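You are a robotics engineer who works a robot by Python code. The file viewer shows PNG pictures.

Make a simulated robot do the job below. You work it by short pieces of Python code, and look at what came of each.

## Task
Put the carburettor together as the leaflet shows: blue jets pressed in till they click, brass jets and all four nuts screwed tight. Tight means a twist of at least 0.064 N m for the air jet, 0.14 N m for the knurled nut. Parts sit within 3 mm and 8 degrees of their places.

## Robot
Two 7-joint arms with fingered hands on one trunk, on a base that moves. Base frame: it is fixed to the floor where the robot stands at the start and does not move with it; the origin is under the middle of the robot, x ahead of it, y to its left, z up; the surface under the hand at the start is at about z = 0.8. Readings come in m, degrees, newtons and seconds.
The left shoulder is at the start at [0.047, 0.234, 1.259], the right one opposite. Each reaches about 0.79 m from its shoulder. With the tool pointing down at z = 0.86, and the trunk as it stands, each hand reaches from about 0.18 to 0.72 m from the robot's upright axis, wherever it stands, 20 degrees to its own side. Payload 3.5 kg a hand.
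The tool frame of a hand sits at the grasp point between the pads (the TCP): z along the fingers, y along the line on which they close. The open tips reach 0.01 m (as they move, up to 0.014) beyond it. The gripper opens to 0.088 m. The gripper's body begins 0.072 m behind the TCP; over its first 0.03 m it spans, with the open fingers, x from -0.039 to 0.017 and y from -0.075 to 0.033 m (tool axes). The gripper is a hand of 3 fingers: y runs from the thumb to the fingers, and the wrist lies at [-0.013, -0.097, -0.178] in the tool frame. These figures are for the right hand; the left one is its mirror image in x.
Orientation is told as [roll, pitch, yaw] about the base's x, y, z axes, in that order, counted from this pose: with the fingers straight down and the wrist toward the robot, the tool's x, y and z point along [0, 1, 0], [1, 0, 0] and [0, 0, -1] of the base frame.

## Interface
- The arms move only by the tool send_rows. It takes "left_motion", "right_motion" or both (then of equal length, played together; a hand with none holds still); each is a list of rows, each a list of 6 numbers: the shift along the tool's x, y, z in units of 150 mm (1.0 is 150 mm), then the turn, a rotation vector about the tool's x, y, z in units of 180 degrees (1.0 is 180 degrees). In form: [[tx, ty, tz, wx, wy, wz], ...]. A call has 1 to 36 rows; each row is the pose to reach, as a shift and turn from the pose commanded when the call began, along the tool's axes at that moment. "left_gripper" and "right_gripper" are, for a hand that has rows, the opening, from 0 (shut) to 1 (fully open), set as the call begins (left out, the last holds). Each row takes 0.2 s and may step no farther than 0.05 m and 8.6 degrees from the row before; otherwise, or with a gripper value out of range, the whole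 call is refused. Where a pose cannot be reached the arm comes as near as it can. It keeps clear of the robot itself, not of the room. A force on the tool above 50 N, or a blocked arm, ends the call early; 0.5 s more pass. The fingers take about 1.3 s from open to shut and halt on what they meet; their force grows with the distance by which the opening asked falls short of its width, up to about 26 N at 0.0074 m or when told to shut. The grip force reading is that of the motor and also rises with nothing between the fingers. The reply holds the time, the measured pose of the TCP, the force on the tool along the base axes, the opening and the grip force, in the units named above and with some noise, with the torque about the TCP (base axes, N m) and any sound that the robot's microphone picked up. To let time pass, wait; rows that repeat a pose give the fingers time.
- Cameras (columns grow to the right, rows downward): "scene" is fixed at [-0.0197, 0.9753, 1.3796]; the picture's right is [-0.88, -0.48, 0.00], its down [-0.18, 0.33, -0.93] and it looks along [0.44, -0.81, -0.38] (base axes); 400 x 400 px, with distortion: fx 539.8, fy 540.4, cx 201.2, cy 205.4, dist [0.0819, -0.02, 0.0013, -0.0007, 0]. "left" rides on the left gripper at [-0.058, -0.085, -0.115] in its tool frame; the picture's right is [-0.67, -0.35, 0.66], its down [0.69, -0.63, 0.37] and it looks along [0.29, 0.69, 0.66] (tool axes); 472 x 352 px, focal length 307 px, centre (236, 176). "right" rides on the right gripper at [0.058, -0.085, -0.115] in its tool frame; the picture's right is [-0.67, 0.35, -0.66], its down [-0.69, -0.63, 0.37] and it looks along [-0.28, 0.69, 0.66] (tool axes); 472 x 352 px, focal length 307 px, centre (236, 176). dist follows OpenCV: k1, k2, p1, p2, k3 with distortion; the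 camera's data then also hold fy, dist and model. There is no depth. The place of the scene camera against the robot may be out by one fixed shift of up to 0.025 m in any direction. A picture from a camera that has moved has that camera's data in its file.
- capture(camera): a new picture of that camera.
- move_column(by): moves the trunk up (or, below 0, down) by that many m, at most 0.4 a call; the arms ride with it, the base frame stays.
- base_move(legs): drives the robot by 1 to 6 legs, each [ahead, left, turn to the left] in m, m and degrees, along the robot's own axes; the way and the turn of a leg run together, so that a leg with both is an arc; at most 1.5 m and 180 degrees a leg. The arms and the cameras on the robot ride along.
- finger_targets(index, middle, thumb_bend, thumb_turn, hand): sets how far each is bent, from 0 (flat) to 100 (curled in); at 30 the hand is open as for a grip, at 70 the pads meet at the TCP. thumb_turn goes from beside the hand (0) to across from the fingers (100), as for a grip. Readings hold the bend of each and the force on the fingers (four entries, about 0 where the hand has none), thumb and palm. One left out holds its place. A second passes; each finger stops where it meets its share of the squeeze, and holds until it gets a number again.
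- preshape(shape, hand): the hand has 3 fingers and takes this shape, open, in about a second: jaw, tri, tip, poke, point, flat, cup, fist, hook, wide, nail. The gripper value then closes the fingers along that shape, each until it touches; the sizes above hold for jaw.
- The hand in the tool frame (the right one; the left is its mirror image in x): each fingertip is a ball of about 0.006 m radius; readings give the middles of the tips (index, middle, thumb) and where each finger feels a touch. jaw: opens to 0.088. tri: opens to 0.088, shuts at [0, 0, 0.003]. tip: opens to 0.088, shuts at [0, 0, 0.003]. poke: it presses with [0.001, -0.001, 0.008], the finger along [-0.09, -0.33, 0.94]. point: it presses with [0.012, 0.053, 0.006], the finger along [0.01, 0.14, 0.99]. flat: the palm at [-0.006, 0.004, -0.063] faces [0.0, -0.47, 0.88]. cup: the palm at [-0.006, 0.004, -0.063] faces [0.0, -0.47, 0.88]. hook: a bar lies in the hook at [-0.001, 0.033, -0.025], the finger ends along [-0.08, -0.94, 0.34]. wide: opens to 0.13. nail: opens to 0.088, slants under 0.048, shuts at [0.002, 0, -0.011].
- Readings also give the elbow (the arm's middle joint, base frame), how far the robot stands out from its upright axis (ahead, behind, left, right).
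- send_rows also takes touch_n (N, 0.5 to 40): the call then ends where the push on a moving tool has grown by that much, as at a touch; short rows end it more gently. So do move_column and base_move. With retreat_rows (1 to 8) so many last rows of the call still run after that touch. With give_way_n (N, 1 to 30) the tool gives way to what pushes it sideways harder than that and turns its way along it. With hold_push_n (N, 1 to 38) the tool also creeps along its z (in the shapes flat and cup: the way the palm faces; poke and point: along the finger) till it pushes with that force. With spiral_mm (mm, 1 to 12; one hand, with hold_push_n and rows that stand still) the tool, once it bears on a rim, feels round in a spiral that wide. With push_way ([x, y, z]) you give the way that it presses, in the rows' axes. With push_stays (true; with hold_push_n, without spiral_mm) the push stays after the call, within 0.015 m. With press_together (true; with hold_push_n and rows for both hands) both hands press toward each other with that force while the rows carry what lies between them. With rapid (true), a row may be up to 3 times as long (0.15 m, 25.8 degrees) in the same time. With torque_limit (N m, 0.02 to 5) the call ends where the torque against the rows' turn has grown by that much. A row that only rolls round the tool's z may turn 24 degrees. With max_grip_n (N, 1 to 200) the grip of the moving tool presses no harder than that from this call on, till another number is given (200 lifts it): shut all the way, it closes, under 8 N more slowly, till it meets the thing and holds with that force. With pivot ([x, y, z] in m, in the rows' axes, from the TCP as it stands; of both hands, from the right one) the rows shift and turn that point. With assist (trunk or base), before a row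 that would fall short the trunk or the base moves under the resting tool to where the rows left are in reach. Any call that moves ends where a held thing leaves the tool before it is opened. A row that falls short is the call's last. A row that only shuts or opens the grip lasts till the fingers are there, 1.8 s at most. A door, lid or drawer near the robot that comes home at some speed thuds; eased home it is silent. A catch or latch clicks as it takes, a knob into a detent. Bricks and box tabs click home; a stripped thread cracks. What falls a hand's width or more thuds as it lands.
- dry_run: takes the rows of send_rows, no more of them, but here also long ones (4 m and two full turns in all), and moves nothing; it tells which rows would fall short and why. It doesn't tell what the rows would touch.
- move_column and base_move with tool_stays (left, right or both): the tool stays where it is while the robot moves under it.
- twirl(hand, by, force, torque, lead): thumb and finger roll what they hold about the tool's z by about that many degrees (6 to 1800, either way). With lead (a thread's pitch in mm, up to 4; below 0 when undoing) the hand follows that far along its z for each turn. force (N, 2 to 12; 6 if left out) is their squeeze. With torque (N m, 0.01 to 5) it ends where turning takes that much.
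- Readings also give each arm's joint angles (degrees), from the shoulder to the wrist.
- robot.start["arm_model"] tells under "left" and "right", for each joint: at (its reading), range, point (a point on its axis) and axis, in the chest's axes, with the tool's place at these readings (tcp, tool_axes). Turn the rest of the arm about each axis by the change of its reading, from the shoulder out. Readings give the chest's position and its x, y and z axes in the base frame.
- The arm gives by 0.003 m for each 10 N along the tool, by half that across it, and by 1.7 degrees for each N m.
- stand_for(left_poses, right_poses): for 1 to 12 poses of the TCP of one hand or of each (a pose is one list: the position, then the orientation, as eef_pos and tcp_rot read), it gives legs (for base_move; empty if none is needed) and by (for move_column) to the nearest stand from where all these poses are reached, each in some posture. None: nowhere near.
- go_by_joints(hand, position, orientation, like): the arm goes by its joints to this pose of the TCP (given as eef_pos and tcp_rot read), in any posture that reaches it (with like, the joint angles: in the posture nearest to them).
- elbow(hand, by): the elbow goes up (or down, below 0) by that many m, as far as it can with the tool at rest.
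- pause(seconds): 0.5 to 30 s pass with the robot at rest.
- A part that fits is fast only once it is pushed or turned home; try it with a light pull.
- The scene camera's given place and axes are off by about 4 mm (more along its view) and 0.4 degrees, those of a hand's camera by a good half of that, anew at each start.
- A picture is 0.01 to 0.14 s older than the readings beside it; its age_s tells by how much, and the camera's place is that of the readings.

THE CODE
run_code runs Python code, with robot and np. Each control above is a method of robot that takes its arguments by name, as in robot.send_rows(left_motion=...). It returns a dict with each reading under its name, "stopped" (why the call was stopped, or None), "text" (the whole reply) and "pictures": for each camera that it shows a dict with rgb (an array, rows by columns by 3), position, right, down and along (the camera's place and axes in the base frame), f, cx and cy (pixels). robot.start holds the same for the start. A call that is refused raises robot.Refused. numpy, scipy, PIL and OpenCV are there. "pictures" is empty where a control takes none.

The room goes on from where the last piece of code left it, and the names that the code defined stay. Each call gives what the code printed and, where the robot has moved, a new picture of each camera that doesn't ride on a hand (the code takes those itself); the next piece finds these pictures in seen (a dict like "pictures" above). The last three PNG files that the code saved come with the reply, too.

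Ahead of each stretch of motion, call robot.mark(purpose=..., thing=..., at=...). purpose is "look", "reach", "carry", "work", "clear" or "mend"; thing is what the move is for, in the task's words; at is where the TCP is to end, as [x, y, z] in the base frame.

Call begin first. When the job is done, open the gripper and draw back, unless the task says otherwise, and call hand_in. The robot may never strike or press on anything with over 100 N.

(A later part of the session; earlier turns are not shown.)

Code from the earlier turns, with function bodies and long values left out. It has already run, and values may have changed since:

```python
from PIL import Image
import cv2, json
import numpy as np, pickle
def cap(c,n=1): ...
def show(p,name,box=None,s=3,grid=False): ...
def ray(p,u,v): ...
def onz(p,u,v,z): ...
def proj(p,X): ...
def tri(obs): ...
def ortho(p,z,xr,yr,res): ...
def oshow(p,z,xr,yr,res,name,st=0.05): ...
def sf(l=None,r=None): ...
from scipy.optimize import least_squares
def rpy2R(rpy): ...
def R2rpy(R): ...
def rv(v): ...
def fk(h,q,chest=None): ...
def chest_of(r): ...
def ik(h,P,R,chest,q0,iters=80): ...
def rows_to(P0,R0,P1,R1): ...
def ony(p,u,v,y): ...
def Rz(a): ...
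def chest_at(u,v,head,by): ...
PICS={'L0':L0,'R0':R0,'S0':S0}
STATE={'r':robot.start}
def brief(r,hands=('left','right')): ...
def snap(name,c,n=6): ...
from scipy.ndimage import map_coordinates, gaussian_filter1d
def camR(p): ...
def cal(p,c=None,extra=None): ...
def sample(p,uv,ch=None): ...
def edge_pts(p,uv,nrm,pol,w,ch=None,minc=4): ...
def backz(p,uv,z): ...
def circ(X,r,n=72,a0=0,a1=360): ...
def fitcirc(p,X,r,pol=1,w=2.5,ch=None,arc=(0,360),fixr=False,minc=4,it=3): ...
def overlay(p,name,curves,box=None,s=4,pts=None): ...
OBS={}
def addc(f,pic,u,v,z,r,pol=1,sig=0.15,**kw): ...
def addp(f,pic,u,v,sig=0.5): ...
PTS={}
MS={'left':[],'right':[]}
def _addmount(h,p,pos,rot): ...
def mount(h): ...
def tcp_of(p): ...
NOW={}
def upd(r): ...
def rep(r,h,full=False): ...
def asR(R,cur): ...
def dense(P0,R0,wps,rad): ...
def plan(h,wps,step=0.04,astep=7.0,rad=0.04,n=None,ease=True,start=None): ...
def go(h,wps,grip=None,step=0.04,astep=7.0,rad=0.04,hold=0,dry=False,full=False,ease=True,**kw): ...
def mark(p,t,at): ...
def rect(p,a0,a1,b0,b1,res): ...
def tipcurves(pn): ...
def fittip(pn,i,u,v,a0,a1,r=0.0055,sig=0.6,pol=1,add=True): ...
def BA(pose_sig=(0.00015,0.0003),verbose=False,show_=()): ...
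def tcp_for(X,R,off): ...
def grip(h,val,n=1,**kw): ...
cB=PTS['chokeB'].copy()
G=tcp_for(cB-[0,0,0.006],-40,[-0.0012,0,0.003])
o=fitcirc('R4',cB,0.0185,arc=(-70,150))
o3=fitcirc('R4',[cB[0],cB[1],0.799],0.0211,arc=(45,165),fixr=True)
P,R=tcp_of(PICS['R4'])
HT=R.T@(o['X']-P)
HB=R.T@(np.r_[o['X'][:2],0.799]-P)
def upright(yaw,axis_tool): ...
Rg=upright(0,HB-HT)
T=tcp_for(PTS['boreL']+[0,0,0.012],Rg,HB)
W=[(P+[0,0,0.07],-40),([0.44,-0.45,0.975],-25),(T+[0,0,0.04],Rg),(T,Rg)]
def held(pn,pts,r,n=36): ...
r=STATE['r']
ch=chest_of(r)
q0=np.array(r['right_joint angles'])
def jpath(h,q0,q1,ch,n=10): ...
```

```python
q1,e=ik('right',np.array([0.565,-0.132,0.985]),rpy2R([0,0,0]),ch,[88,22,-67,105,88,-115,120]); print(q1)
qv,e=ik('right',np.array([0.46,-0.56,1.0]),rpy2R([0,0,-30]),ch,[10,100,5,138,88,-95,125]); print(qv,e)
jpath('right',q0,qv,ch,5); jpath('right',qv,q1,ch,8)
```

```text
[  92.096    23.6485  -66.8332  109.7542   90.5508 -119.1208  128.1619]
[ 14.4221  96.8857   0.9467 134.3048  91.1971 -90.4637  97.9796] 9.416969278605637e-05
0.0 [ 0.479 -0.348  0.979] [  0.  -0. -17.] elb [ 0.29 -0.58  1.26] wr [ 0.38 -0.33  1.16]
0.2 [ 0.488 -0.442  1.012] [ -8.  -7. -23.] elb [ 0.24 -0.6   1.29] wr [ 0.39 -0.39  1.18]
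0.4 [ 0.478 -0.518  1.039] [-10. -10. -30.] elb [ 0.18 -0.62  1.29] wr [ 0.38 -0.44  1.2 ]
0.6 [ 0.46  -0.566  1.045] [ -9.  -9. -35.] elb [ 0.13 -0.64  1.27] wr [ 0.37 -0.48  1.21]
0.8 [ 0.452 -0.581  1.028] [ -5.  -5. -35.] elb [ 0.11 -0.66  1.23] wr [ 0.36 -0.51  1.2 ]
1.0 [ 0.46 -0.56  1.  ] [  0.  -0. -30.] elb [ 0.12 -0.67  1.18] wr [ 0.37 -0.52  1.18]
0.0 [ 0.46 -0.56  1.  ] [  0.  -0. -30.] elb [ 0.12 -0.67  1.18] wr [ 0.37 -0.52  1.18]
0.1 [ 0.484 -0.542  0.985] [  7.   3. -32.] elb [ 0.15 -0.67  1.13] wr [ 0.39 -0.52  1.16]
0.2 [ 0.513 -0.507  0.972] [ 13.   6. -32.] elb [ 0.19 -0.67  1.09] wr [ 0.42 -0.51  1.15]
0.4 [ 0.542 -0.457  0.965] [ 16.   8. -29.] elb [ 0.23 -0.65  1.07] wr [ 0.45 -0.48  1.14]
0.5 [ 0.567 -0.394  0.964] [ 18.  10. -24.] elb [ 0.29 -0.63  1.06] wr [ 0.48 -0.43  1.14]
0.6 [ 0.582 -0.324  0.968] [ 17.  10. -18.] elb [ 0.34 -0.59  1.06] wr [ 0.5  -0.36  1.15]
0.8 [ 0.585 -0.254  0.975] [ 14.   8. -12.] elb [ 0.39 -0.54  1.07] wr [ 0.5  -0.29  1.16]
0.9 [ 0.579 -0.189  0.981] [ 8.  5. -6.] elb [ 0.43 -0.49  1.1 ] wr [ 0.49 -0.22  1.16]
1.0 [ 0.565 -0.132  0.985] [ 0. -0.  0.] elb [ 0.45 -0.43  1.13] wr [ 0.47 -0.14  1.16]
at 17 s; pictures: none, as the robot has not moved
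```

```python
def go(h,wps,grip=None,step=0.04,astep=7.0,rad=0.04,hold=0,dry=False,full=False,ease=True,**kw):
    rows=plan(h,wps,step,astep,rad,ease=ease); rows+= [rows[-1]]*hold
    t=robot.dry_run(**{h+'_motion':rows})['text']
    if dry: print(len(rows),t.split('\n')[0]); return t
    if 'every row is in reach' not in t: raise RuntimeError(t)
    a={h+'_motion':rows}
    if grip is not None: a[h+'_gripper']=float(grip)
    r=upd(robot.send_rows(**a,**kw)); rep(r,h,full); return r
mark('mend','black choke tube',[0.565,-0.132,0.985])
r=upd(robot.go_by_joints(hand='right',position=[0.46,-0.56,1.0],orientation=[0,0,-30],like=[float(x) for x in qv])); rep(r,'right',True)
if r['stopped'] is None and abs(np.array(r['right_joint angles'])-qv).max()<35:
    r=upd(robot.go_by_joints(hand='right',position=[0.565,-0.132,0.985],orientation=[0,0,0],like=[float(x) for x in q1])); rep(r,'right',True)
snap('R6','right')
overlay('R6','a.png',held('R6',[HT,HB],[0.0185,0.0211])+[circ(PTS['boreL'],0.0212,36)],s=3)
```

```text
t 19.5 stop None | right P [ 0.4601 -0.561   0.9991] rpy [ -0.17   0.27 -30.17] F [-0.5, 0.0, 0.1] M [0.0, 0.0, -0.02] open 0.0343 gf 9.6 ff [5.9, 3.8, 0.0, 0.0, 8.9, 0.1]
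   q [ 13. 101.   2. 134.  92. -87.  98.] elbow [0.1181, -0.664, 1.1876] tips [[0.0053, 0.0205, 0.0028], [-0.0088, 0.0205, 0.0032], [0.0013, -0.0267, 0.0019]] bend [57.0, 57.0, 55.0, 100.0]
   > right_touch: [[0.0042, 0.0177, 0.0035], [-0.0077, 0.0168, 0.0032], [0.0001, -0.0227, 0.0024]]
t 22.1 stop None | right P [ 0.5646 -0.1341  0.9843] rpy [-0.1  -0.12  0.02] F [0.0, 0.9, 0.0] M [0.03, -0.04, 0.02] open 0.034 gf 9.9 ff [5.2, 3.6, 0.0, 0.0, 8.2, 0.1]
   q [  92.   24.  -66.  110.   91. -121.  129.] elbow [0.4454, -0.4288, 1.1312] tips [[0.0053, 0.0205, 0.0028], [-0.0088, 0.0205, 0.0032], [0.0013, -0.0267, 0.0019]] bend [58.0, 57.0, 55.0, 100.0]
   > right_touch: [[0.0038, 0.0178, 0.0025], [-0.0084, 0.0168, 0.0039], [0.0001, -0.0227, 0.002]]
at 22 s; pictures: scene, a.png
```

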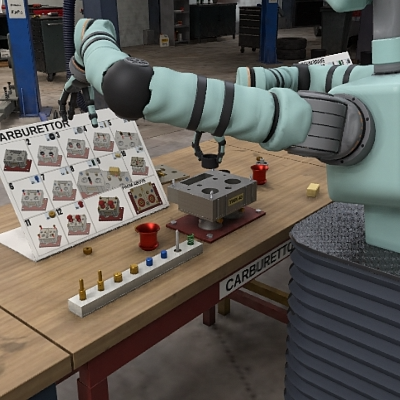

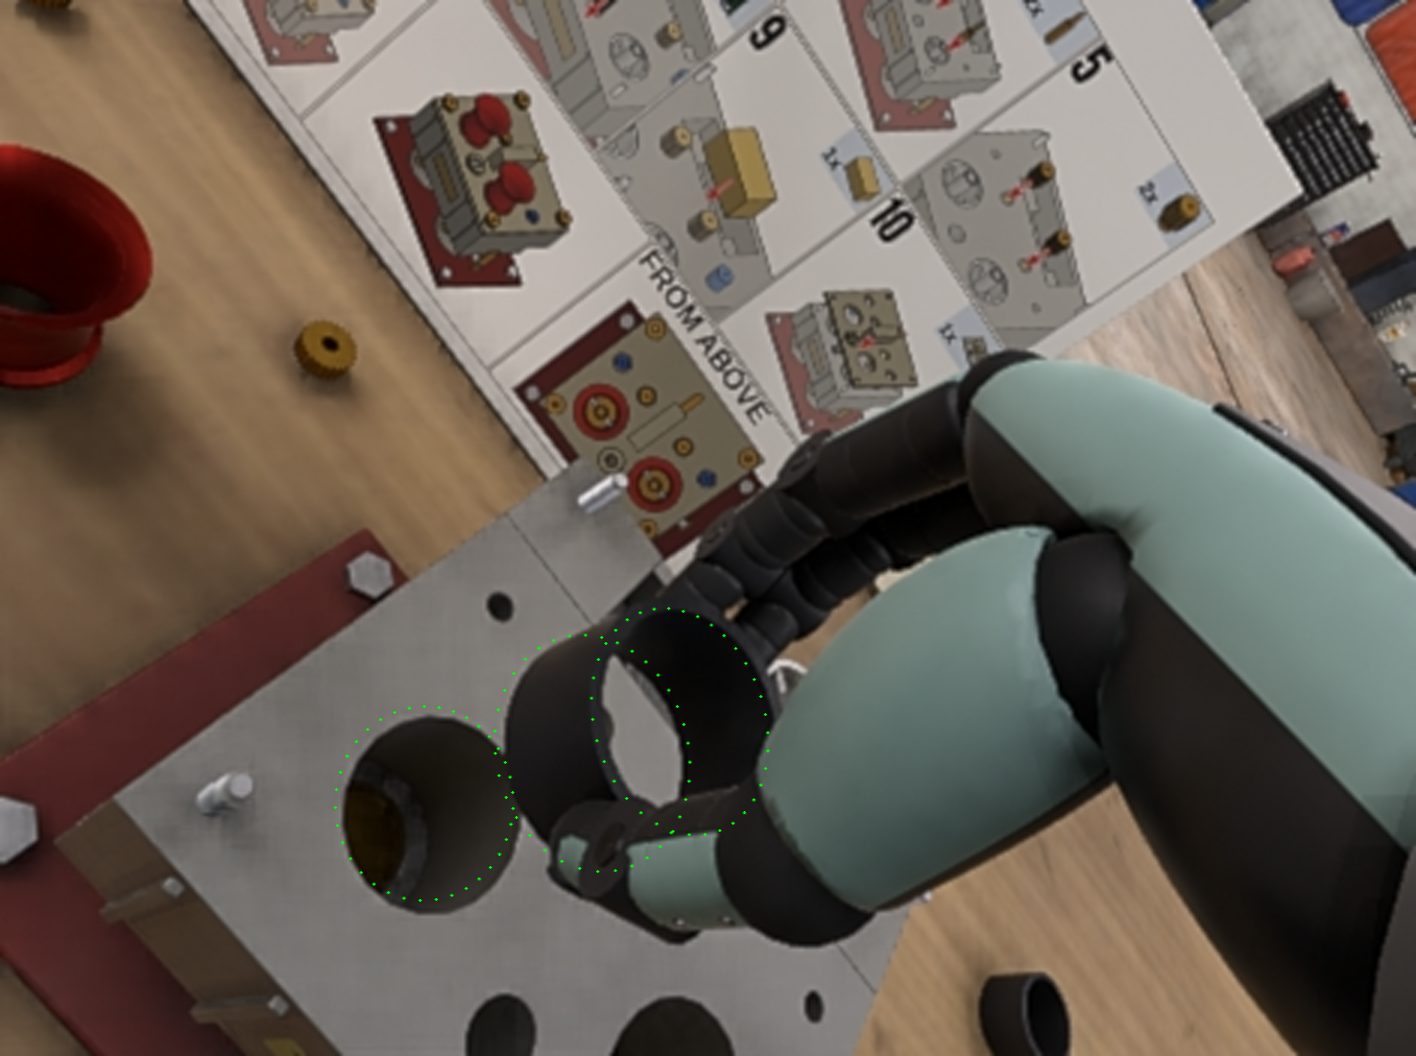

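```python
ZT=PTS['boreL'][2]
RAD={'boreL':.0211,'boreR':.0211,'wellL':.0061,'wellR':.0061,'idleL':.0036,'idleR':.0036,'pump':.0082}
for f,pn,u,v in [('boreL','R6',144,271),('idleL','R6',166,202),('idleR','R6',271,335),('pump','R6',167,344),('wellR','R5',32.5,35.7),('idleR','R5',84,79.3),('boreR','R5',-5,86)]:
    o=addc(f,pn,u,v,ZT,RAD[f],sig=0.15,w=3); print('   diff',o['X']-PTS[f])
for f,pn,u,v in [('cI1','R5',185.7,8.5),('cW1','R5',201.3,29),('cW2','R5',225.3,59.7),('cI2','R5',240.3,79)]:
    o=addc(f,pn,u,v,0.8058,0.0088,sig=0.3); print('   diff',o['X']-PTS[f])
show(PICS['R6'],'a.png',(0,90,240,300),6,grid=10)
show(PICS['R5'],'b.png',(0,0,280,250),5,grid=10)
for h in MS: print(h,np.round(np.array(MS[h])[:,:3]*1e3,1).T, np.round(np.degrees(np.array(MS[h])[:,3:]),2).T,sep='\n')
```

```text
boreL R6 [ 0.5627 -0.1363  0.8981] r 0.02146 med 0.1 n 64
   diff [-0.001 -0.003  0.   ]
idleL R6 [ 0.6142 -0.1204  0.8981] r 0.00386 med 0.06 n 72
   diff [-0.0007 -0.0029  0.    ]
idleR R6 [ 0.5844 -0.2598  0.8981] r 0.00383 med 0.05 n 72
   diff [-0.0009 -0.0031  0.    ]
pump R6 [ 0.5327 -0.1762  0.8981] r 0.0085 med 0.05 n 42
   diff [-0.0007 -0.0033  0.    ]
wellR R5 [ 0.5919 -0.2185  0.8981] r 0.00638 med 0.07 n 72
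   diff [-0.0018 -0.0011 -0.    ]
idleR R5 [ 0.5835 -0.2577  0.8981] r 0.00386 med 0.09 n 72
   diff [-0.0018 -0.001   0.    ]
boreR R5 [ 0.543  -0.2225  0.8981] r 0.02132 med 0.1 n 34
   diff [-0.0016 -0.001  -0.    ]
cI1 R5 [ 0.9128 -0.3125  0.8058] r 0.00872 med 0.11 n 72
   diff [-0.0026 -0.0003 -0.    ]
cW1 R5 [ 0.8975 -0.3495  0.8058] r 0.00881 med 0.13 n 72
   diff [-0.0027 -0.0001 -0.    ]
cW2 R5 [ 0.8738 -0.4064  0.8058] r 0.00866 med 0.14 n 72
   diff [-0.0025  0.0003 -0.    ]
cI2 R5 [ 0.8584 -0.4432  0.8058] r 0.00873 med 0.13 n 72
   diff [-0.0024  0.0003 -0.    ]
left
[[ -57.4  -59.   -57.3  -58.2  -58.3  -58.3  -58.3  -59.   -58.7  -59.2]
 [ -84.3  -84.5  -84.7  -83.7  -83.6  -83.8  -83.6  -83.8  -84.5  -83.5]
 [-115.5 -114.  -115.6 -116.  -116.  -116.  -116.1 -115.7 -115.5 -114.7]]
[[ -41.65  -41.42  -41.37  -41.69  -41.69  -41.7   -41.69  -41.6   -41.58  -41.51]
 [ -46.86  -46.94  -46.88  -46.87  -46.86  -46.87  -46.85  -46.8   -46.78  -46.61]
 [-130.79 -130.77 -130.95 -130.86 -130.89 -130.88 -130.89 -130.91 -130.84 -130.95]]
right
[[  57.5   56.5   56.1   56.6   57.1   58.2   58.2   56.6   57.9   55.6]
 [ -85.8  -86.8  -85.3  -86.1  -86.5  -86.1  -85.8  -85.9  -84.2  -85.2]
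 [-113.9 -114.3 -114.  -114.9 -112.4 -114.3 -114.3 -115.5 -114.1 -113.4]]
[[-41.74 -41.61 -41.68 -41.61 -41.63 -41.59 -41.61 -41.36 -41.68 -41.78]
 [ 47.08  46.88  46.78  46.94  46.99  46.81  46.71  46.91  46.89  46.67]
 [130.63 130.83 130.99 130.84 130.62 130.77 130.85 130.77 131.   130.73]]
at 22 s; pictures: a.png, b.png
```

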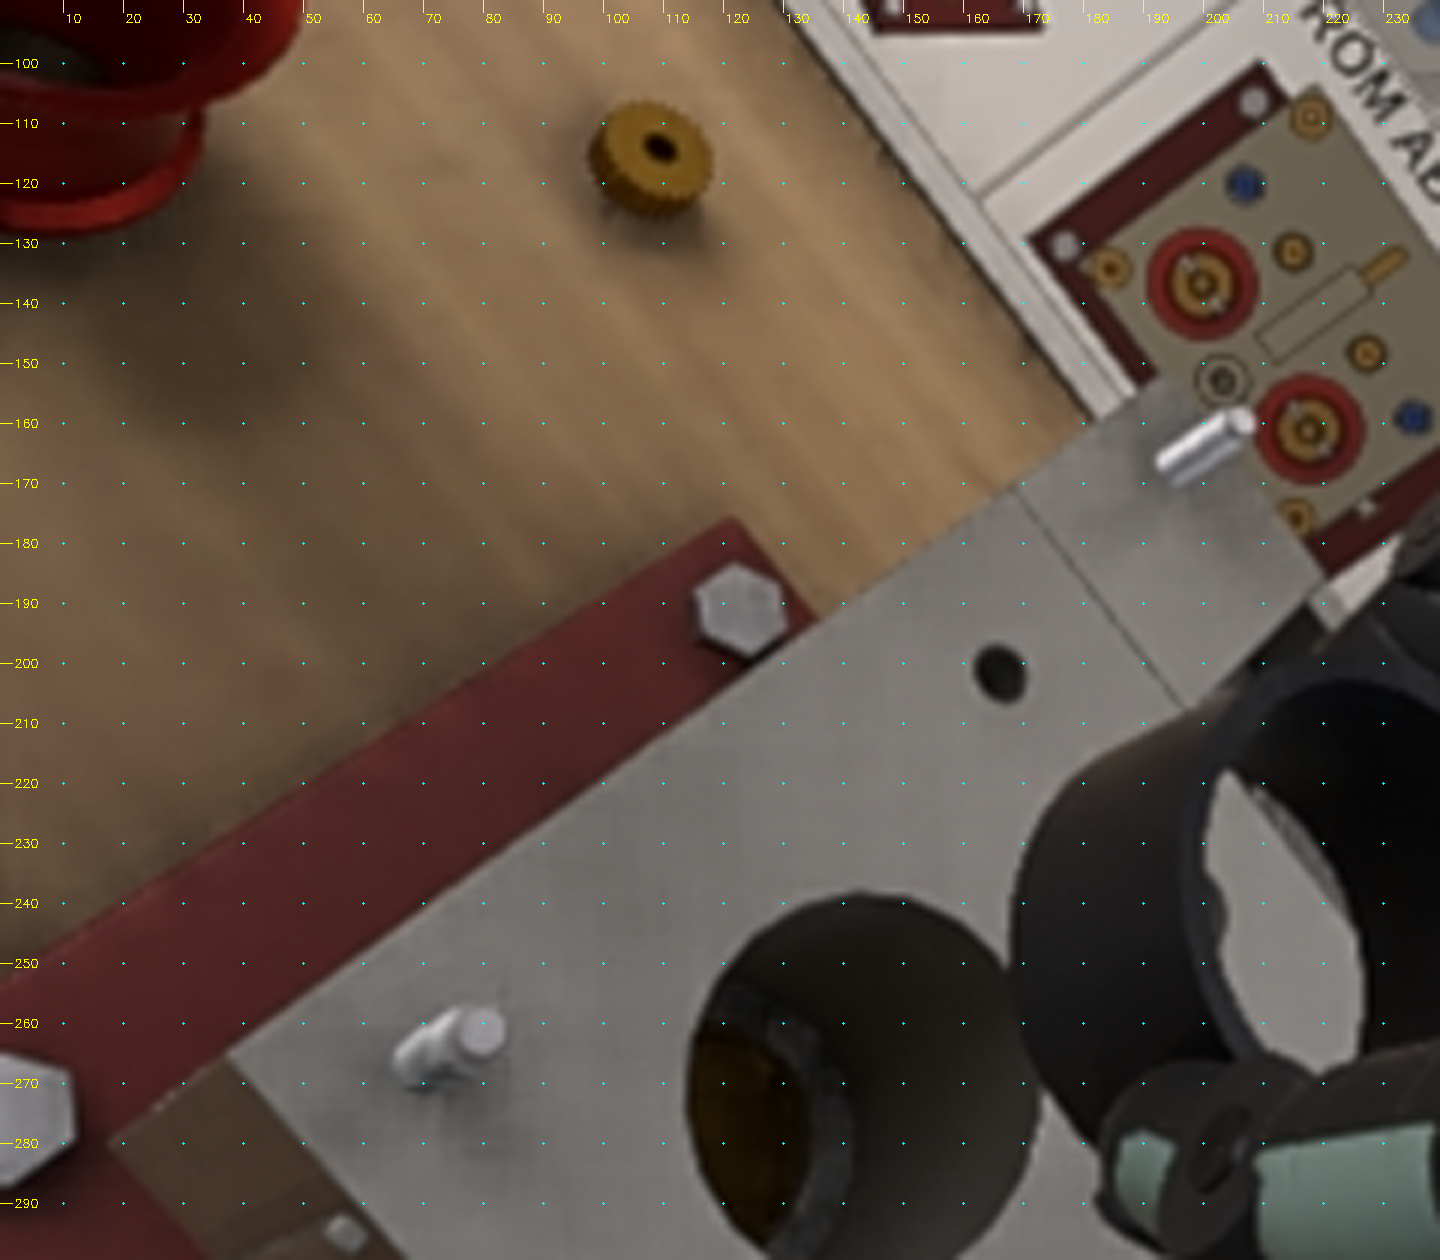

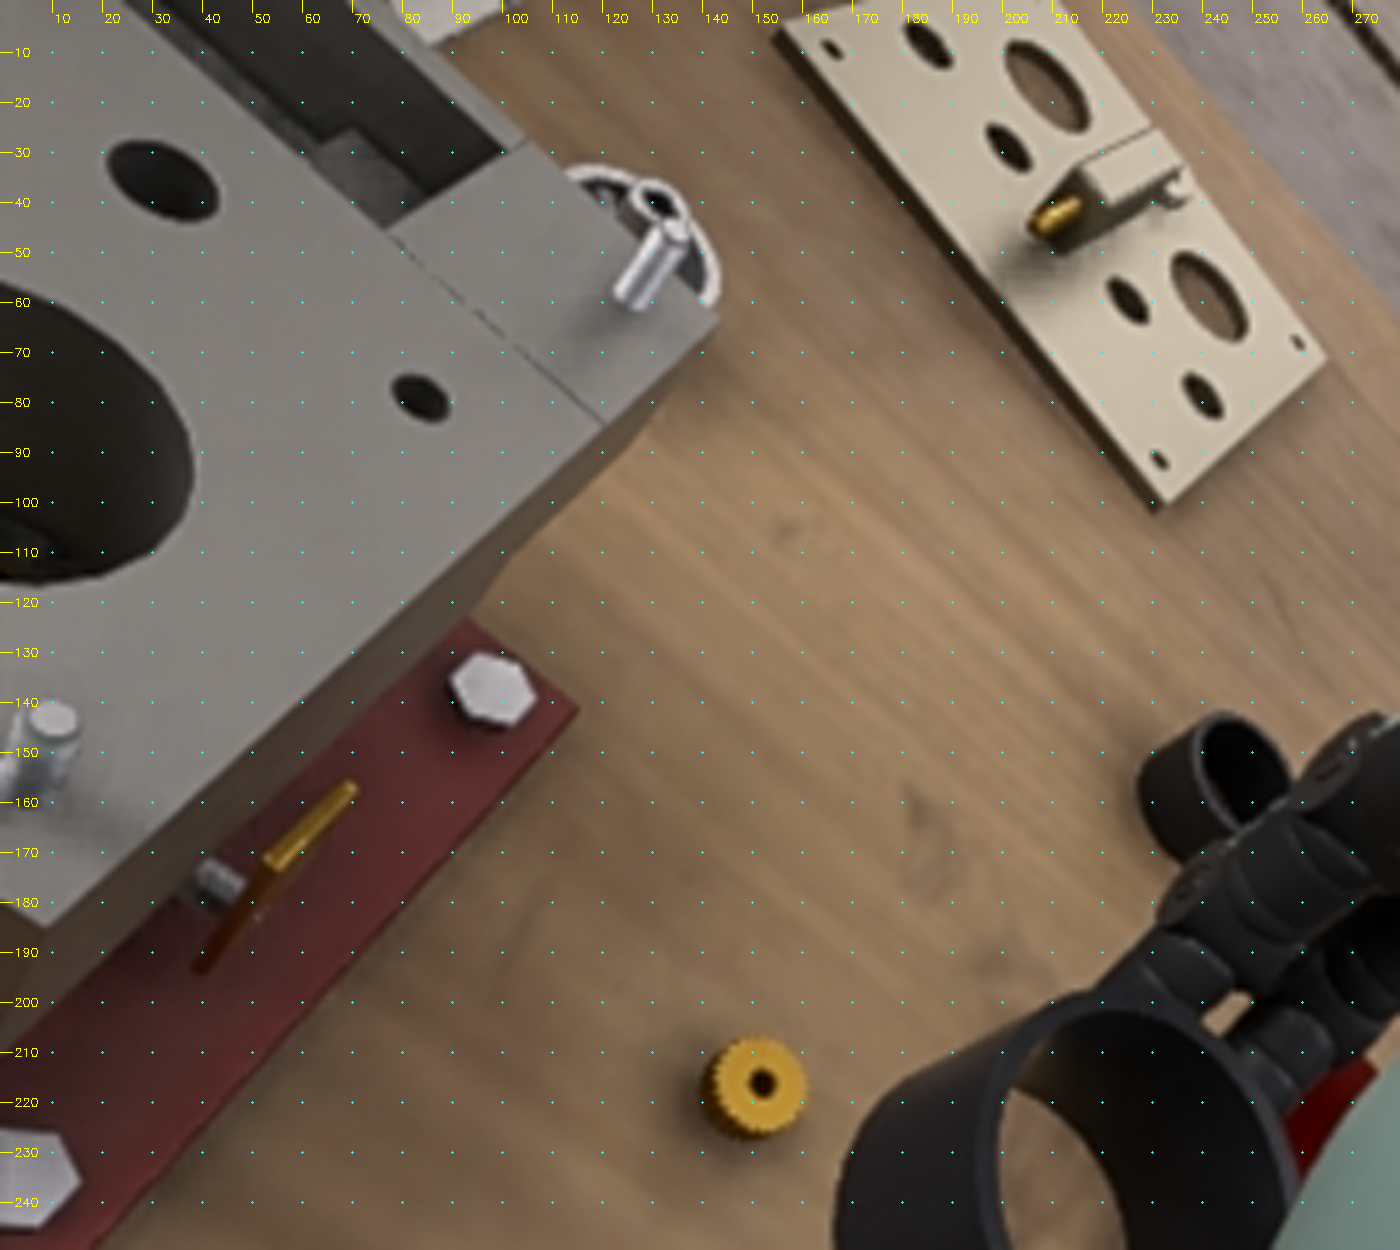

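```python
GAM=2.2
def sample(p,uv,ch=None):
    a=255*(p['flt']/255)**GAM*2
    g=a.mean(2) if ch is None else a@np.array(ch,float)
    return map_coordinates(g,[uv[...,1],uv[...,0]],order=3,mode='nearest')
for GAM in [1.0,1.6,2.2,2.6]:
    print(GAM)
    for f in ['idleR','idleL','wellR','wellL','pump','boreR','boreL']:
        out=[]
        for (ff,pn),o in OBS.items():
            if ff==f and pn!='S0':
                q=fitcirc(pn,onz(cal(pn),o[0],o[1],ZT),RAD[f],minc=2); out.append((pn,round(q['r']*1e3,2)))
        print('  ',f,out)
```

```text
1.0
   idleR [('R0', np.float64(3.32)), ('L1', np.float64(3.65)), ('L2', np.float64(3.77)), ('R6', np.float64(3.83)), ('R5', np.float64(3.86))]
   idleL [('L0', np.float64(3.37)), ('L1', np.float64(3.46)), ('R6', np.float64(3.86))]
   wellR [('R0', np.float64(5.91)), ('L1', np.float64(6.11)), ('L2', np.float64(6.24)), ('R5', np.float64(6.38))]
   wellL [('L0', np.float64(5.99)), ('L1', np.float64(6.08)), ('L2', np.float64(6.19))]
   pump [('R0', np.float64(8.16)), ('R6', np.float64(8.5))]
   boreR [('R0', np.float64(21.06)), ('R5', np.float64(21.32))]
   boreL [('L0', np.float64(20.96)), ('R6', np.float64(21.46))]
1.6
   idleR [('R0', np.float64(3.68)), ('L1', np.float64(3.9)), ('L2', np.float64(3.98)), ('R6', np.float64(4.0)), ('R5', np.float64(4.0))]
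   idleL [('L0', np.float64(3.74)), ('L1', np.float64(3.83)), ('R6', np.float64(4.01))]
   wellR [('R0', np.float64(6.21)), ('L1', np.float64(6.4)), ('L2', np.float64(6.47)), ('R5', np.float64(6.5))]
   wellL [('L0', np.float64(6.31)), ('L1', np.float64(6.39)), ('L2', np.float64(6.44))]
   pump [('R0', np.float64(8.36)), ('R6', np.float64(8.61))]
   boreR [('R0', np.float64(21.27)), ('R5', np.float64(21.51))]
   boreL [('L0', np.float64(21.28)), ('R6', np.float64(21.56))]
2.2
   idleR [('R0', np.float64(3.85)), ('L1', np.float64(4.08)), ('L2', np.float64(4.12)), ('R6', np.float64(4.11)), ('R5', np.float64(4.09))]
   idleL [('L0', np.float64(3.98)), ('L1', np.float64(4.06)), ('R6', np.float64(4.12))]
   wellR [('R0', np.float64(6.38)), ('L1', np.float64(6.58)), ('L2', np.float64(6.62)), ('R5', np.float64(6.58))]
   wellL [('L0', np.float64(6.52)), ('L1', np.float64(6.59)), ('L2', np.float64(6.61))]
   pump [('R0', np.float64(8.5)), ('R6', np.float64(8.68))]
   boreR [('R0', np.float64(21.42)), ('R5', np.float64(21.61))]
   boreL [('L0', np.float64(21.5)), ('R6', np.float64(21.62))]
2.6
   idleR [('R0', np.float64(3.92)), ('L1', np.float64(4.18)), ('L2', np.float64(4.2)), ('R6', np.float64(4.17)), ('R5', np.float64(4.14))]
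   idleL [('L0', np.float64(4.1)), ('L1', np.float64(4.18)), ('R6', np.float64(4.17))]
   wellR [('R0', np.float64(6.46)), ('L1', np.float64(6.67)), ('L2', np.float64(6.7)), ('R5', np.float64(6.62))]
   wellL [('L0', np.float64(6.62)), ('L1', np.float64(6.69)), ('L2', np.float64(6.7))]
   pump [('R0', np.float64(8.56)), ('R6', np.float64(8.71))]
   boreR [('R0', np.float64(21.49)), ('R5', np.float64(21.67))]
   boreL [('L0', np.float64(21.6)), ('R6', np.float64(21.66))]
at 22 s; pictures: none, as the robot has not moved
```

```python
GAM=2.2
RAD={'boreL':.0216,'boreR':.0216,'wellL':.0066,'wellR':.0066,'idleL':.0041,'idleR':.0041,'pump':.0086}
for (f,pn),o in list(OBS.items()):
    if f in RAD or f in('cI1','cI2','cW1','cW2'):
        z=PTS[f][2]; q=fitcirc(pn,onz(cal(pn),o[0],o[1],z),RAD.get(f,0.009),minc=2,fixr=(f in RAD and (f,pn) in [('boreR','R5'),('pump','R6'),('boreL','L0'),('idleL','L1')]))
        OBS[(f,pn)]=(q['uv'][0],q['uv'][1],o[2] if pn=='S0' else o[2]*0.67)
for pn in ['L1','L2']:
    q=fitcirc(pn,PTS['boreR'],0.0216,fixr=True,minc=2); OBS[('boreR',pn)]=(*q['uv'],0.2)
for a in [('studNL','R6',80,261.3),('studFL','R6',206.3,160),('boltFL','R6',123,190.7),('studNR','R5',10.3,143.3),('studFR','R5',134.5,45.3),('boltFR','R5',98.2,137.3),('nut3','R5',152.2,216.3),('nut2','R6',109.4,114),('nut2','L0',347.2,172),('ventAtop','R5',131,40),('ch_c1','R5',101,29.8),('ch_c2','R5',76.3,45.5)]:
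    addp(*a,sig=0.35)
for a in [('chokeA','R5',247,154)]: addc(*a,0.8233,0.0182,sig=0.5,minc=0.5,arc=(-20,200))
for a in [('chokeA','R6',348.5,339)]: addc(*a,0.8233,0.0182,sig=0.5,minc=0.5)
BA(pose_sig=(0.0008,0.0015),verbose=True)
for pn in PICS:
    if 'adj' in PICS[pn]: a=PICS[pn]['adj']; Rc=camR(PICS[pn]); print(pn,np.round(Rc@a[:3]*1e3,2),np.round(np.degrees(Rc@a[3:]),2))
def bodyframe():
    O=(PTS['wellL']+PTS['wellR']+PTS['idleL']+PTS['idleR'])/4; v=PTS['idleL']-PTS['idleR']; v[2]=0; v/=np.linalg.norm(v); u=np.cross(v,[0,0,1]); return O,np.array([u,v,[0,0,1]]).T
BO,BR=bodyframe(); print(BO,np.degrees(np.arctan2(BR[1,0],BR[0,0])))
for f in list(RAD)+['studNL','studNR','studFL','studFR','ch_c1','ch_c2','boltFL','boltFR','boltNL','boltNR']: print(f,np.round(BR.T@(PTS[f]-BO)*1e3,2))
```

```text
chokeA R5 [ 0.6982 -0.4722  0.8233] r 0.0183 med 0.22 n 47
chokeA R6 [ 0.6975 -0.4769  0.8233] r 0.01911 med 0.17 n 47
cost 61.8 dof 173 tipoff [0.5  0.19 0.03]
left [ 0.32 -1.2  -0.47] [-0.189  0.044  0.028] +- [0.63 0.55 1.11]
right [-1.83 -1.84 -1.07] [-0.185  0.114  0.326] +- [0.53 0.54 1.06]
wellL [ 0.6054 -0.1577  0.8993] [1.1 0.5 1.1] 4
idleL [ 0.6136 -0.1185  0.8993] [1.1 0.5 1.1] 3
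boreL [ 0.5623 -0.1343  0.8993] [1.  0.5 1.1] 3
boreR [ 0.5435 -0.2222  0.8993] [1.  0.5 1.1] 5
pump [ 0.5325 -0.174   0.8993] [1.  0.5 1.1] 3
wellR [ 0.5925 -0.2184  0.8993] [1.  0.5 1.1] 5
idleR [ 0.5841 -0.2576  0.8993] [1.  0.5 1.1] 5
cI1 [ 0.915  -0.3137  0.8071] [2.1 0.9 1.6] 5
cW1 [ 0.8996 -0.3507  0.8071] [2.  0.9 1.6] 4
cW2 [ 0.8757 -0.4079  0.8071] [2.  1.  1.6] 4
cI2 [ 0.8603 -0.4449  0.8071] [1.9 1.  1.6] 5
boltNL [ 0.5299 -0.071   0.813 ] [1.3 1.  1.5] 2
boltFL [ 0.6472 -0.0956  0.813 ] [1.4 0.7 1.5] 3
boltNR [ 0.4882 -0.2668  0.813 ] [1.3 0.9 1.5] 2
boltFR [ 0.6053 -0.2918  0.813 ] [1.3 0.6 1.5] 3
studFR [ 0.6278 -0.2739  0.9165] [1.2 0.5 1.2] 4
studFL [ 0.6595 -0.1212  0.9165] [1.3 0.6 1.2] 3
studNL [ 0.5369 -0.0952  0.9165] [1.  0.6 1.2] 3
studNR [ 0.5043 -0.2477  0.9165] [1.  0.5 1.2] 3
rackc2 [ 0.5132 -0.0061  0.8231] [1.3 1.  2.1] 2
ventAtop [ 0.7304 -0.271   0.8362] [1.6 0.7 1.7] 5
ventBtop [ 0.6277 -0.6196  0.8362] [1.9 1.3 1.7] 2
nut3 [ 0.5524 -0.3711  0.8133] [1.2 0.7 1.5] 3
nut4 [ 0.6724 -0.7029  0.8133] [2.  1.7 1.5] 3
nut1 [0.7424 0.1214 0.8133] [2.  1.5 1.5] 2
ch_c1 [ 0.6389 -0.2478  0.8993] [1.2 0.6 1.1] 4
ch_c2 [ 0.6085 -0.2413  0.8993] [1.1 0.5 1.1] 4
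leafBR [ 0.7255 -0.2025  0.805 ] [2.  0.9 2.9] 3
leafTR [ 0.8726 -0.2337  1.0645] [2.5 0.8 1.5] 3
leafBL [0.8147 0.2091 0.8028] [2.5 1.8 2.2] 2
foot [ 0.9134 -0.2435  0.802 ] [4.4 1.1 3.9] 3
chokeA [ 0.6972 -0.4736  0.8255] [1.4 0.9 1.4] 5
chokeB [ 0.3733 -0.669   0.8255] [1.  1.2 1.4] 3
nut2 [ 0.707  -0.0306  0.8133] [1.5 0.8 1.5] 2
adj {}
L0 [-0.51 -0.04 -0.09] [-0.02  0.02 -0.05]
R0 [-0.03  0.22 -0.26] [ 0.03  0.06 -0.04]
S0 [ 0.   -0.03 -0.03] [ 0.01 -0.    0.01]
L1 [-0.22 -0.55 -0.53] [0.03 0.07 0.03]
R1 [ 0.32 -0.25 -0.31] [-0.01  0.   -0.04]
L2 [ 0.03 -0.35  0.03] [-0.02 -0.04  0.01]
R2 [0.51 0.18 0.32] [ 0.   -0.05  0.03]
R3 [-0.62 -0.33  0.09] [-0.01  0.02 -0.01]
R5 [0.51 0.08 0.82] [-0.01 -0.04 -0.05]
R6 [ 0.01  1.07 -0.06] [ 0.01 -0.02  0.1 ]
[ 0.5989 -0.188   0.8993] -11.990423057476516
boreL [-47.    44.91   0.  ]
boreR [-47.11 -44.95   0.  ]
wellL [ 0.03 31.06  0.  ]
wellR [  0.02 -31.05   0.  ]
idleL [-0.02 71.07  0.  ]
idleR [ -0.02 -71.08  -0.01]
pump [-67.89  -0.05   0.  ]
studNL [-79.98  77.92  17.19]
studNR [-80.19 -78.03  17.19]
studFL [45.4  77.95 17.19]
studFR [ 46.08 -77.96  17.19]
ch_c1 [ 51.56 -50.09   0.  ]
ch_c2 [ 20.47 -50.1   -0.  ]
boltFL [ 28.08 100.47 -86.33]
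boltFR [  27.85 -100.15  -86.33]
boltNL [-91.87 100.18 -86.33]
boltNR [ -91.96 -100.03  -86.33]
at 22 s; pictures: none, as the robot has not moved
```

```python
BM={'boreL':(-47,45,0),'boreR':(-47,-45,0),'wellL':(0,31,0),'wellR':(0,-31,0),'idleL':(0,71,0),'idleR':(0,-71,0),'pump':(-68,0,0),
    'studNL':(-80,78,17),'studNR':(-80,-78,17),'studFL':(46,78,17),'studFR':(46,-78,17)}
BYAW=np.degrees(np.arctan2(BR[1,0],BR[0,0]))
def B(f): return BO+BR@(np.array(BM[f] if isinstance(f,str) else f,float)*1e-3)
def handmask(pn,grow=1.0):
    """rough outline of own hand in the picture, from the fingertip readings"""
    p=cal(pn); P,R=tcp_of(PICS[pn]); m=np.zeros(p['rgb'].shape[:2],np.uint8); fl=(lambda u:u) if p['cam']=='right' else (lambda u:472-u)
    T=proj(p,P+PICS[pn]['tips']@R.T); I=lambda q:(int(round(q[0])),int(round(q[1])))
    for i,(b,w) in enumerate([((320,143),13),((320,170),13),((265,280),17)]):
        cv2.line(m,I(T[i]),I((fl(b[0]),b[1])),255,int(2*w*grow))
    cv2.fillPoly(m,[np.array([(fl(u),v) for u,v in [(318,118),(350,114),(472,165),(472,352),(420,352),(365,270),(290,305),(268,318),(240,290),(250,250),(275,205),(320,178)]],np.int32)],255)
    a=p['flt']; teal=((a[...,1]>a[...,0]+12)&(a[...,2]>a[...,0]+8)&(a[...,1]>a[...,2]-6)).astype(np.uint8)
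    m|=cv2.dilate(cv2.morphologyEx(teal,cv2.MORPH_OPEN,np.ones((4,4))),np.ones((5,5)))*255
    return m>0
def curve_edges(p,C,T,inside,pol,w,mask,minc,ch=None):
    uv=proj(p,C); tg=proj(p,C+T*1e-4)-uv; n=np.stack([tg[:,1],-tg[:,0]],-1); n/=np.linalg.norm(n,axis=1)[:,None]+1e-12
    n*=np.sign(((uv-proj(p,inside))*n).sum(1))[:,None]
    H,W=p['rgb'].shape[:2]; ok=(uv[:,0]>2)&(uv[:,0]<W-3)&(uv[:,1]>2)&(uv[:,1]<H-3)&((C-p['position'])@p['along']>0.02)
    if mask is not None: ok[ok]=~mask[np.round(uv[ok,1]).astype(int),np.round(uv[ok,0]).astype(int)]
    ii=np.where(ok)[0]
    if len(ii)==0: return np.zeros((0,2)),ii,np.zeros((0,2))
    e,idx=edge_pts(p,uv[ii],n[ii],pol,w,ch,minc); ii=ii[idx]
    return e,ii,n[ii]
def body_curves(feats):
    out=[]
    for f in feats:
        if f in RAD:
            X=B(f); C=circ(X,RAD[f],60 if RAD[f]>0.01 else 30); out.append((f,C,np.cross([0,0,1.],C-X)/RAD[f],X,1))
        else: out+=CURVES[f]()
    return out
CURVES={}
def locate(pn,feats=None,mask=None,w0=5,sig=(0.0015,0.002),minc=5,curves=None,quiet=False):
    """camera pose against the body; stored as the picture's adj"""
    p0=PICS[pn]; a=np.zeros(6) if 'adj' not in p0 else p0['adj'].copy(); m=handmask(pn)
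    if mask is not None: m=m|mask
    cv=curves if curves is not None else body_curves(feats or list(RAD)); sp=np.r_[[sig[0]]*3,[sig[1]]*3]
    for w in [w0,w0*0.6,2,1.3]:
        p=cal(p0,None,a); D=[]
        for f,C,T,ins,pol in cv:
            e,ii,n=curve_edges(p,C,T,ins,pol,w,m,minc)
            if len(ii)>=5: D.append((f,C[ii],e,n))
        Ca,Ea,Na=[np.vstack([d[k] for d in D]) for k in (1,2,3)]; s_=0.12*w
        def fn(x):
            d=((proj(cal(p0,None,x*sp),Ca)-Ea)*Na).sum(1)/s_
            return np.r_[np.sign(d)*np.sqrt(np.log1p(d*d)+1e-12)*s_/0.3,x]
        s=least_squares(fn,a/sp+1e-6); a=s.x*sp
    p0['adj']=a; p=cal(pn); Rc=camR(p0); cov=np.linalg.inv(s.jac.T@s.jac)
    if not quiet: print(pn,'cam adj mm',np.round(Rc@a[:3]*1e3,2),'deg',np.round(np.degrees(Rc@a[3:]),2),{d[0]:(len(d[1]),round(float(np.median(abs(((proj(p,d[1])-d[2])*d[3]).sum(1)))),2)) for d in D})
    p0['edges']=Ea
    return p
def tcp_true(pn):
    p=PICS[pn]; a=p.get('adj',np.zeros(6)); t,Rm=mount(p['cam']); Rc=camR(p); R=Rc@rv(a[3:])@Rm.T
    return p['position']+Rc@a[:3]-R@t,R
def part_curves(p,X,ax,model):
    """model: ('c',r,h,a0,a1,pol) circle, angles from the side facing the camera; ('s',r,h0,h1,side,pol) outline; ax points up"""
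    d=p['position']-X; e1=d-ax*(d@ax); dist=np.linalg.norm(e1); e1/=dist; e2=np.cross(ax,e1); out=[]
    for m in model:
        if m[0]=='c':
            _,r,h,a0,a1,pol=m[:6]; n=max(8,int(abs(a1-a0)/360*(60 if r>0.009 else 36))); a=np.radians(np.linspace(a0,a1,n))[:,None]
            out.append((X+ax*h+r*(np.cos(a)*e1+np.sin(a)*e2),-np.sin(a)*e1+np.cos(a)*e2,X+ax*h,pol,m[6] if len(m)>6 else None))
        else:
            _,r,h0,h1,sd,pol=m[:6]; a=np.arccos(r/dist)*sd; hs=np.linspace(h0,h1,max(5,int(abs(h1-h0)/0.0008)))[:,None]
            out.append((X+ax*hs+r*(np.cos(a)*e1+np.sin(a)*e2),np.tile(ax,(len(hs),1)),X+ax*hs,pol,m[6] if len(m)>6 else None))
    return out
def fitpart(pns,X,ax,model,sig=(0.003,0.003,0.003,0.1),w0=4,minc=1.5,usemask=True,name=None,s=8,pad=25,quiet=False,masks=None):
    if isinstance(pns,str): pns=[pns]
    ps=[cal(pn) for pn in pns]; ms=[handmask(pn) if usemask and PICS[pn]['cam']!='scene' else None for pn in pns]
    if masks is not None: ms=masks
    models=model if isinstance(model[0],list) else [model]*len(ps)
    X0=np.array(X,float); ax0=np.array(ax,float)/np.linalg.norm(ax); sp=np.array(list(sig)+[sig[3]]); x=np.zeros(5)+1e-6
    pose=lambda x:(X0+x[:3]*sp[:3],rv([x[3]*sp[3],x[4]*sp[4],0])@ax0)
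    for w in [w0,w0*0.6,1.8,1.3]:
        D=[[curve_edges(p,C,T,ins,pol,w,m,minc,ch) for C,T,ins,pol,ch in part_curves(p,*pose(x),mo)] for p,m,mo in zip(ps,ms,models)]; s_=0.15*w
        def dd(x):
            return [((proj(p,c[0][ii])-e)*n).sum(1) if len(ii) else np.zeros(0) for p,Dp,mo in zip(ps,D,models) for c,(e,ii,n) in zip(part_curves(p,*pose(x),mo),Dp)]
        def fn(x):
            d=np.concatenate(dd(x))/s_; return np.r_[np.sign(d)*np.sqrt(np.log1p(d*d)+1e-12)*s_/0.35,x]
        so=least_squares(fn,x); x=so.x
    X,ax=pose(x); sd=np.sqrt(np.diag(np.linalg.inv(so.jac.T@so.jac)))*sp
    if not quiet: print('part',np.round(X,4),'tilt',np.round(np.degrees(ax[:2]),2),'sd',np.round(sd[:3]*1e3,2),np.round(np.degrees(sd[3:]),2),[(len(d),round(float(np.median(d)),2) if len(d) else None) for d in dd(x)])
    if name:
        ims=[]
        for pn,p,Dp,mo in zip(pns,ps,D,models):
            cs=[c[0] for c in part_curves(p,X,ax,mo)]; uv=proj(p,np.vstack(cs)); lo=uv.min(0)-pad;hi=uv.max(0)+pad
            ims.append(overlay(pn,None,cs,box=(*lo,*hi),s=s,pts=np.vstack([d[0] for d in Dp])))
        H=max(i.shape[0] for i in ims); Image.fromarray(np.hstack([np.pad(i,((0,H-i.shape[0]),(0,4),(0,0))) for i in ims])).save(name)
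    return X,ax
def partmask(pn,X,ax,rs,grow=3):
    p=cal(pn); m=np.zeros(p['rgb'].shape[:2],np.uint8)
    uv=proj(p,np.vstack([c[0] for c in part_curves(p,X,ax,[('c',r,h,0,360,1) for r,h in rs])]))
    cv2.fillConvexPoly(m,cv2.convexHull(np.round(uv).astype(np.int32)),255); return cv2.dilate(m,np.ones((2*grow+1,)*2))>0
UP=np.array([0,0,1.])
CHOKE=[('c',0.021,0,-80,80,1),('c',0.0185,0.024,0,360,1),('c',0.0185,0,125,235,-1),('s',0.021,0.001,0.023,-1,1),('s',0.021,0.001,0.023,1,1)]
P,R=tcp_of(PICS['R6']); m=partmask('R6',P+R@HB,UP,[(0.021,0),(0.021,0.024)])
locate('R6',mask=m); P,R=tcp_true('R6'); print(P)
X,ax=fitpart('R6',P+R@HB,UP,CHOKE,name='a.png',minc=0.4); print('in tool',R.T@(X-P),R.T@ax)
o=fitcirc('R3',PTS['chokeB'],0.0185,minc=0.4);o2=fitcirc('R3',o['X'],0.021,arc=(-130,20));print(o['r'],o2['r'],o2['X'])
for zz in [0.800,0.802]:
    o3=fitcirc('R3',[o2['X'][0],o2['X'][1],zz],0.021,pol=1,arc=(50,200),w=3); print(o3['X'],o3['r'])
Image.fromarray((PICS['R6']['rgb']*(1-0.5*handmask('R6')[...,None])).astype(np.uint8)).resize((944,704)).save('b.png')
```

```text
R6 cam adj mm [-0.05  1.25 -0.25] deg [-0.02 -0.06  0.09] {'boreL': (48, 0.15), 'boreR': (20, 0.16), 'idleL': (30, 0.1), 'idleR': (30, 0.07), 'pump': (17, 0.11)}
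[ 0.5647 -0.1327  0.9842]
part [ 0.565  -0.1358  0.9593] tilt [ 0.4  -0.04] sd [0.33 0.17 0.46] [0.22 0.26] [(19, 0.28), (17, -0.08), (15, 0.12), (22, -0.07), (0, None)]
in tool [-0.003   0.0002  0.0249] [-0.0029  0.0102 -0.9999]
0.018383817453851915 0.020958565725501963 [ 0.3733 -0.669   0.8255]
[ 0.3735 -0.6698  0.8   ] 0.021105938818612332
[ 0.3732 -0.6687  0.802 ] 0.02088400535055188
at 22 s; pictures: a.png, b.png
```

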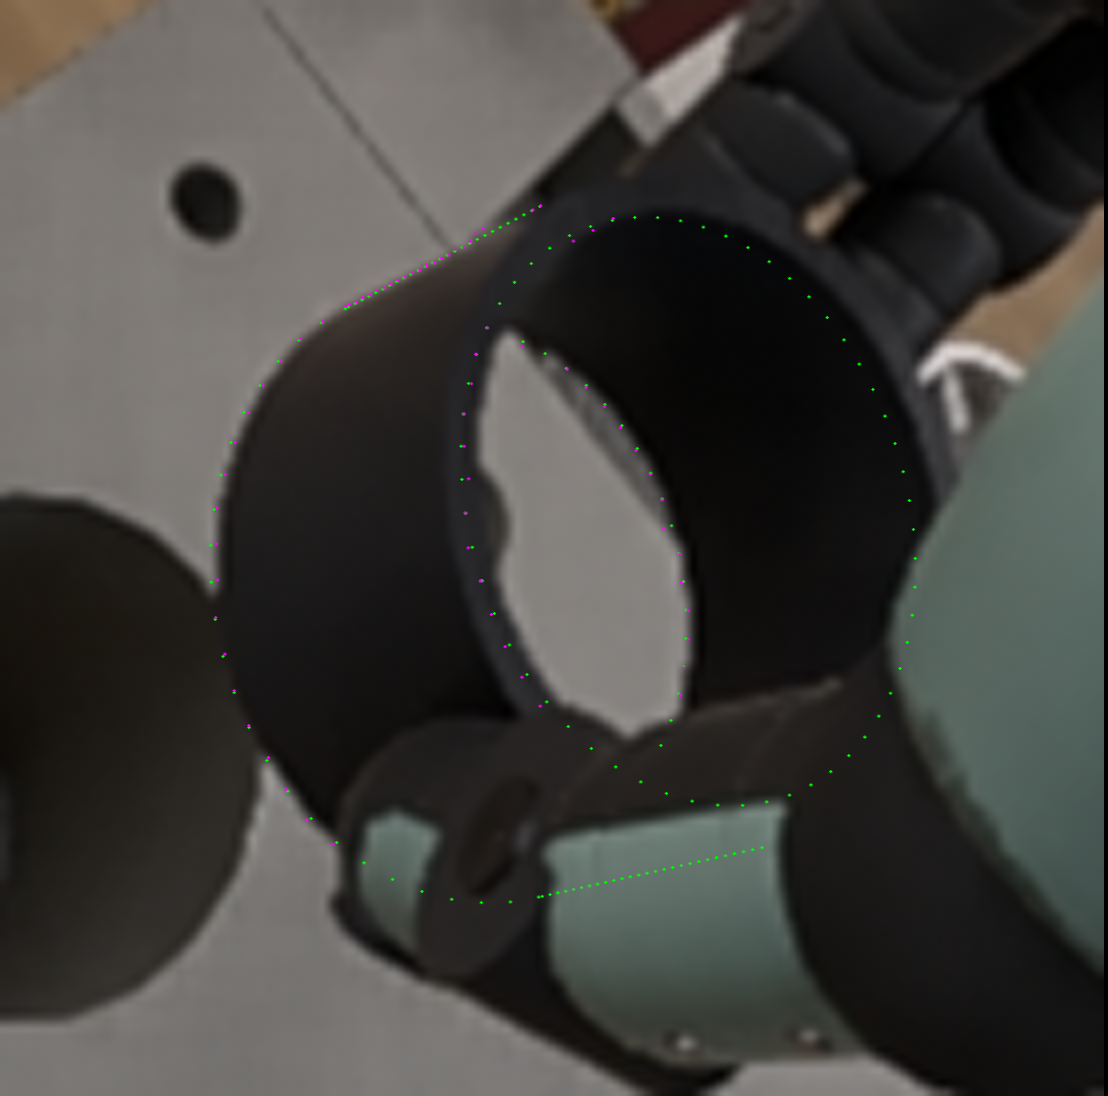

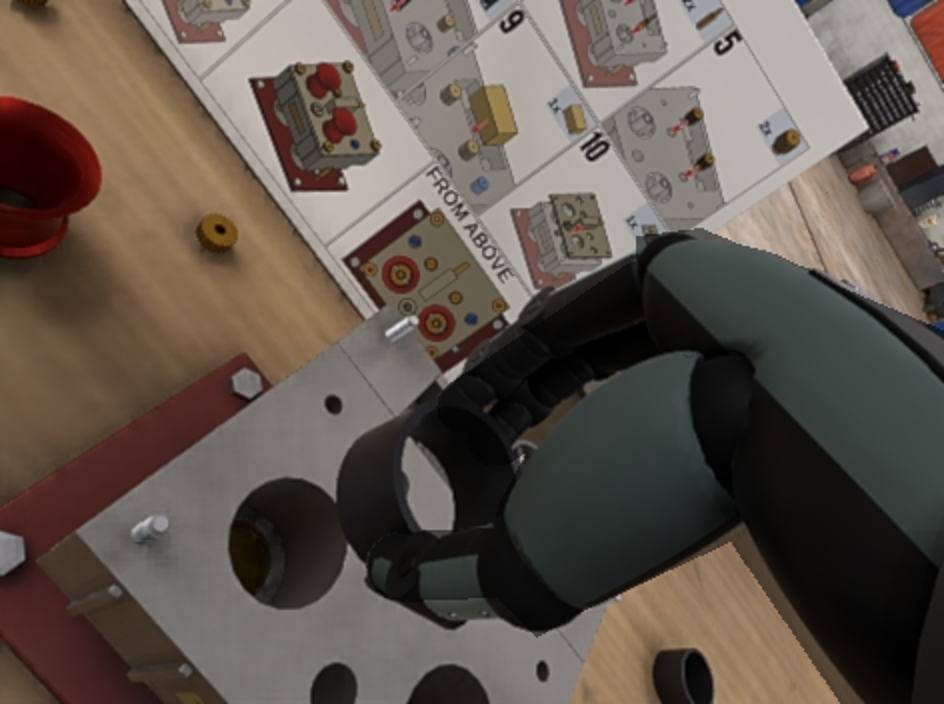

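```python
CHOKE=[('c',0.021,0,-75,15,1),('c',0.0184,0.024,-45,10,-1),('c',0.0184,0.024,140,265,1),('c',0.0184,0,150,225,-1),('s',0.021,0.001,0.016,-1,1),('c',0.021,0.024,-60,10,-1)]
X,ax=fitpart('R6',P+R@HB,UP,CHOKE,name='a.png',minc=0.4,usemask=False); print('in tool',R.T@(X-P),R.T@ax)
P5,R5_=tcp_true('R5'); X5,ax5=fitpart('R5',P5+R5_@HB,UP,CHOKE,name='b.png',minc=0.4,usemask=False); print('in tool',R5_.T@(X5-P5),R5_.T@ax5)
P4,R4_=tcp_true('R4'); CH4=[('c',0.021,0,-75,15,1),('c',0.0184,0.024,-60,10,1),('c',0.0184,0.024,140,265,1),('s',0.021,0.001,0.016,-1,1),('c',0.021,0.024,-60,10,-1)]
X4,ax4=fitpart('R4',P4+R4_@HB,UP,CH4,minc=0.4,usemask=False); print('in tool',R4_.T@(X4-P4),R4_.T@ax4)
```

```text
part [ 0.5619 -0.1342  0.965 ] tilt [ 0.58 -0.48] sd [0.29 0.13 0.32] [0.21 0.31] [(15, -0.01), (7, -0.04), (17, -0.04), (0, None), (17, 0.03), (8, 0.01)]
in tool [-0.0014 -0.0029  0.0191] [-0.0106  0.0134 -0.9999]
part [ 0.4756 -0.3491  0.9569] tilt [ 0.75 -1.04] sd [0.21 0.17 0.28] [0.18 0.31] [(15, -0.06), (9, -0.1), (19, -0.07), (0, None), (18, 0.09), (9, 0.12)]
in tool [-0.0005 -0.003   0.0192] [-0.0096  0.0197 -0.9998]
part [ 0.3726 -0.6678  0.8019] tilt [ 0.41 -0.24] sd [0.14 0.24 0.29] [0.17 0.29] [(15, -0.05), (11, -0.06), (19, -0.11), (18, 0.09), (9, 0.27)]
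in tool [ 0.0001 -0.0036  0.0196] [-0.0045  0.01   -0.9999]
at 22 s; pictures: a.png, b.png
```

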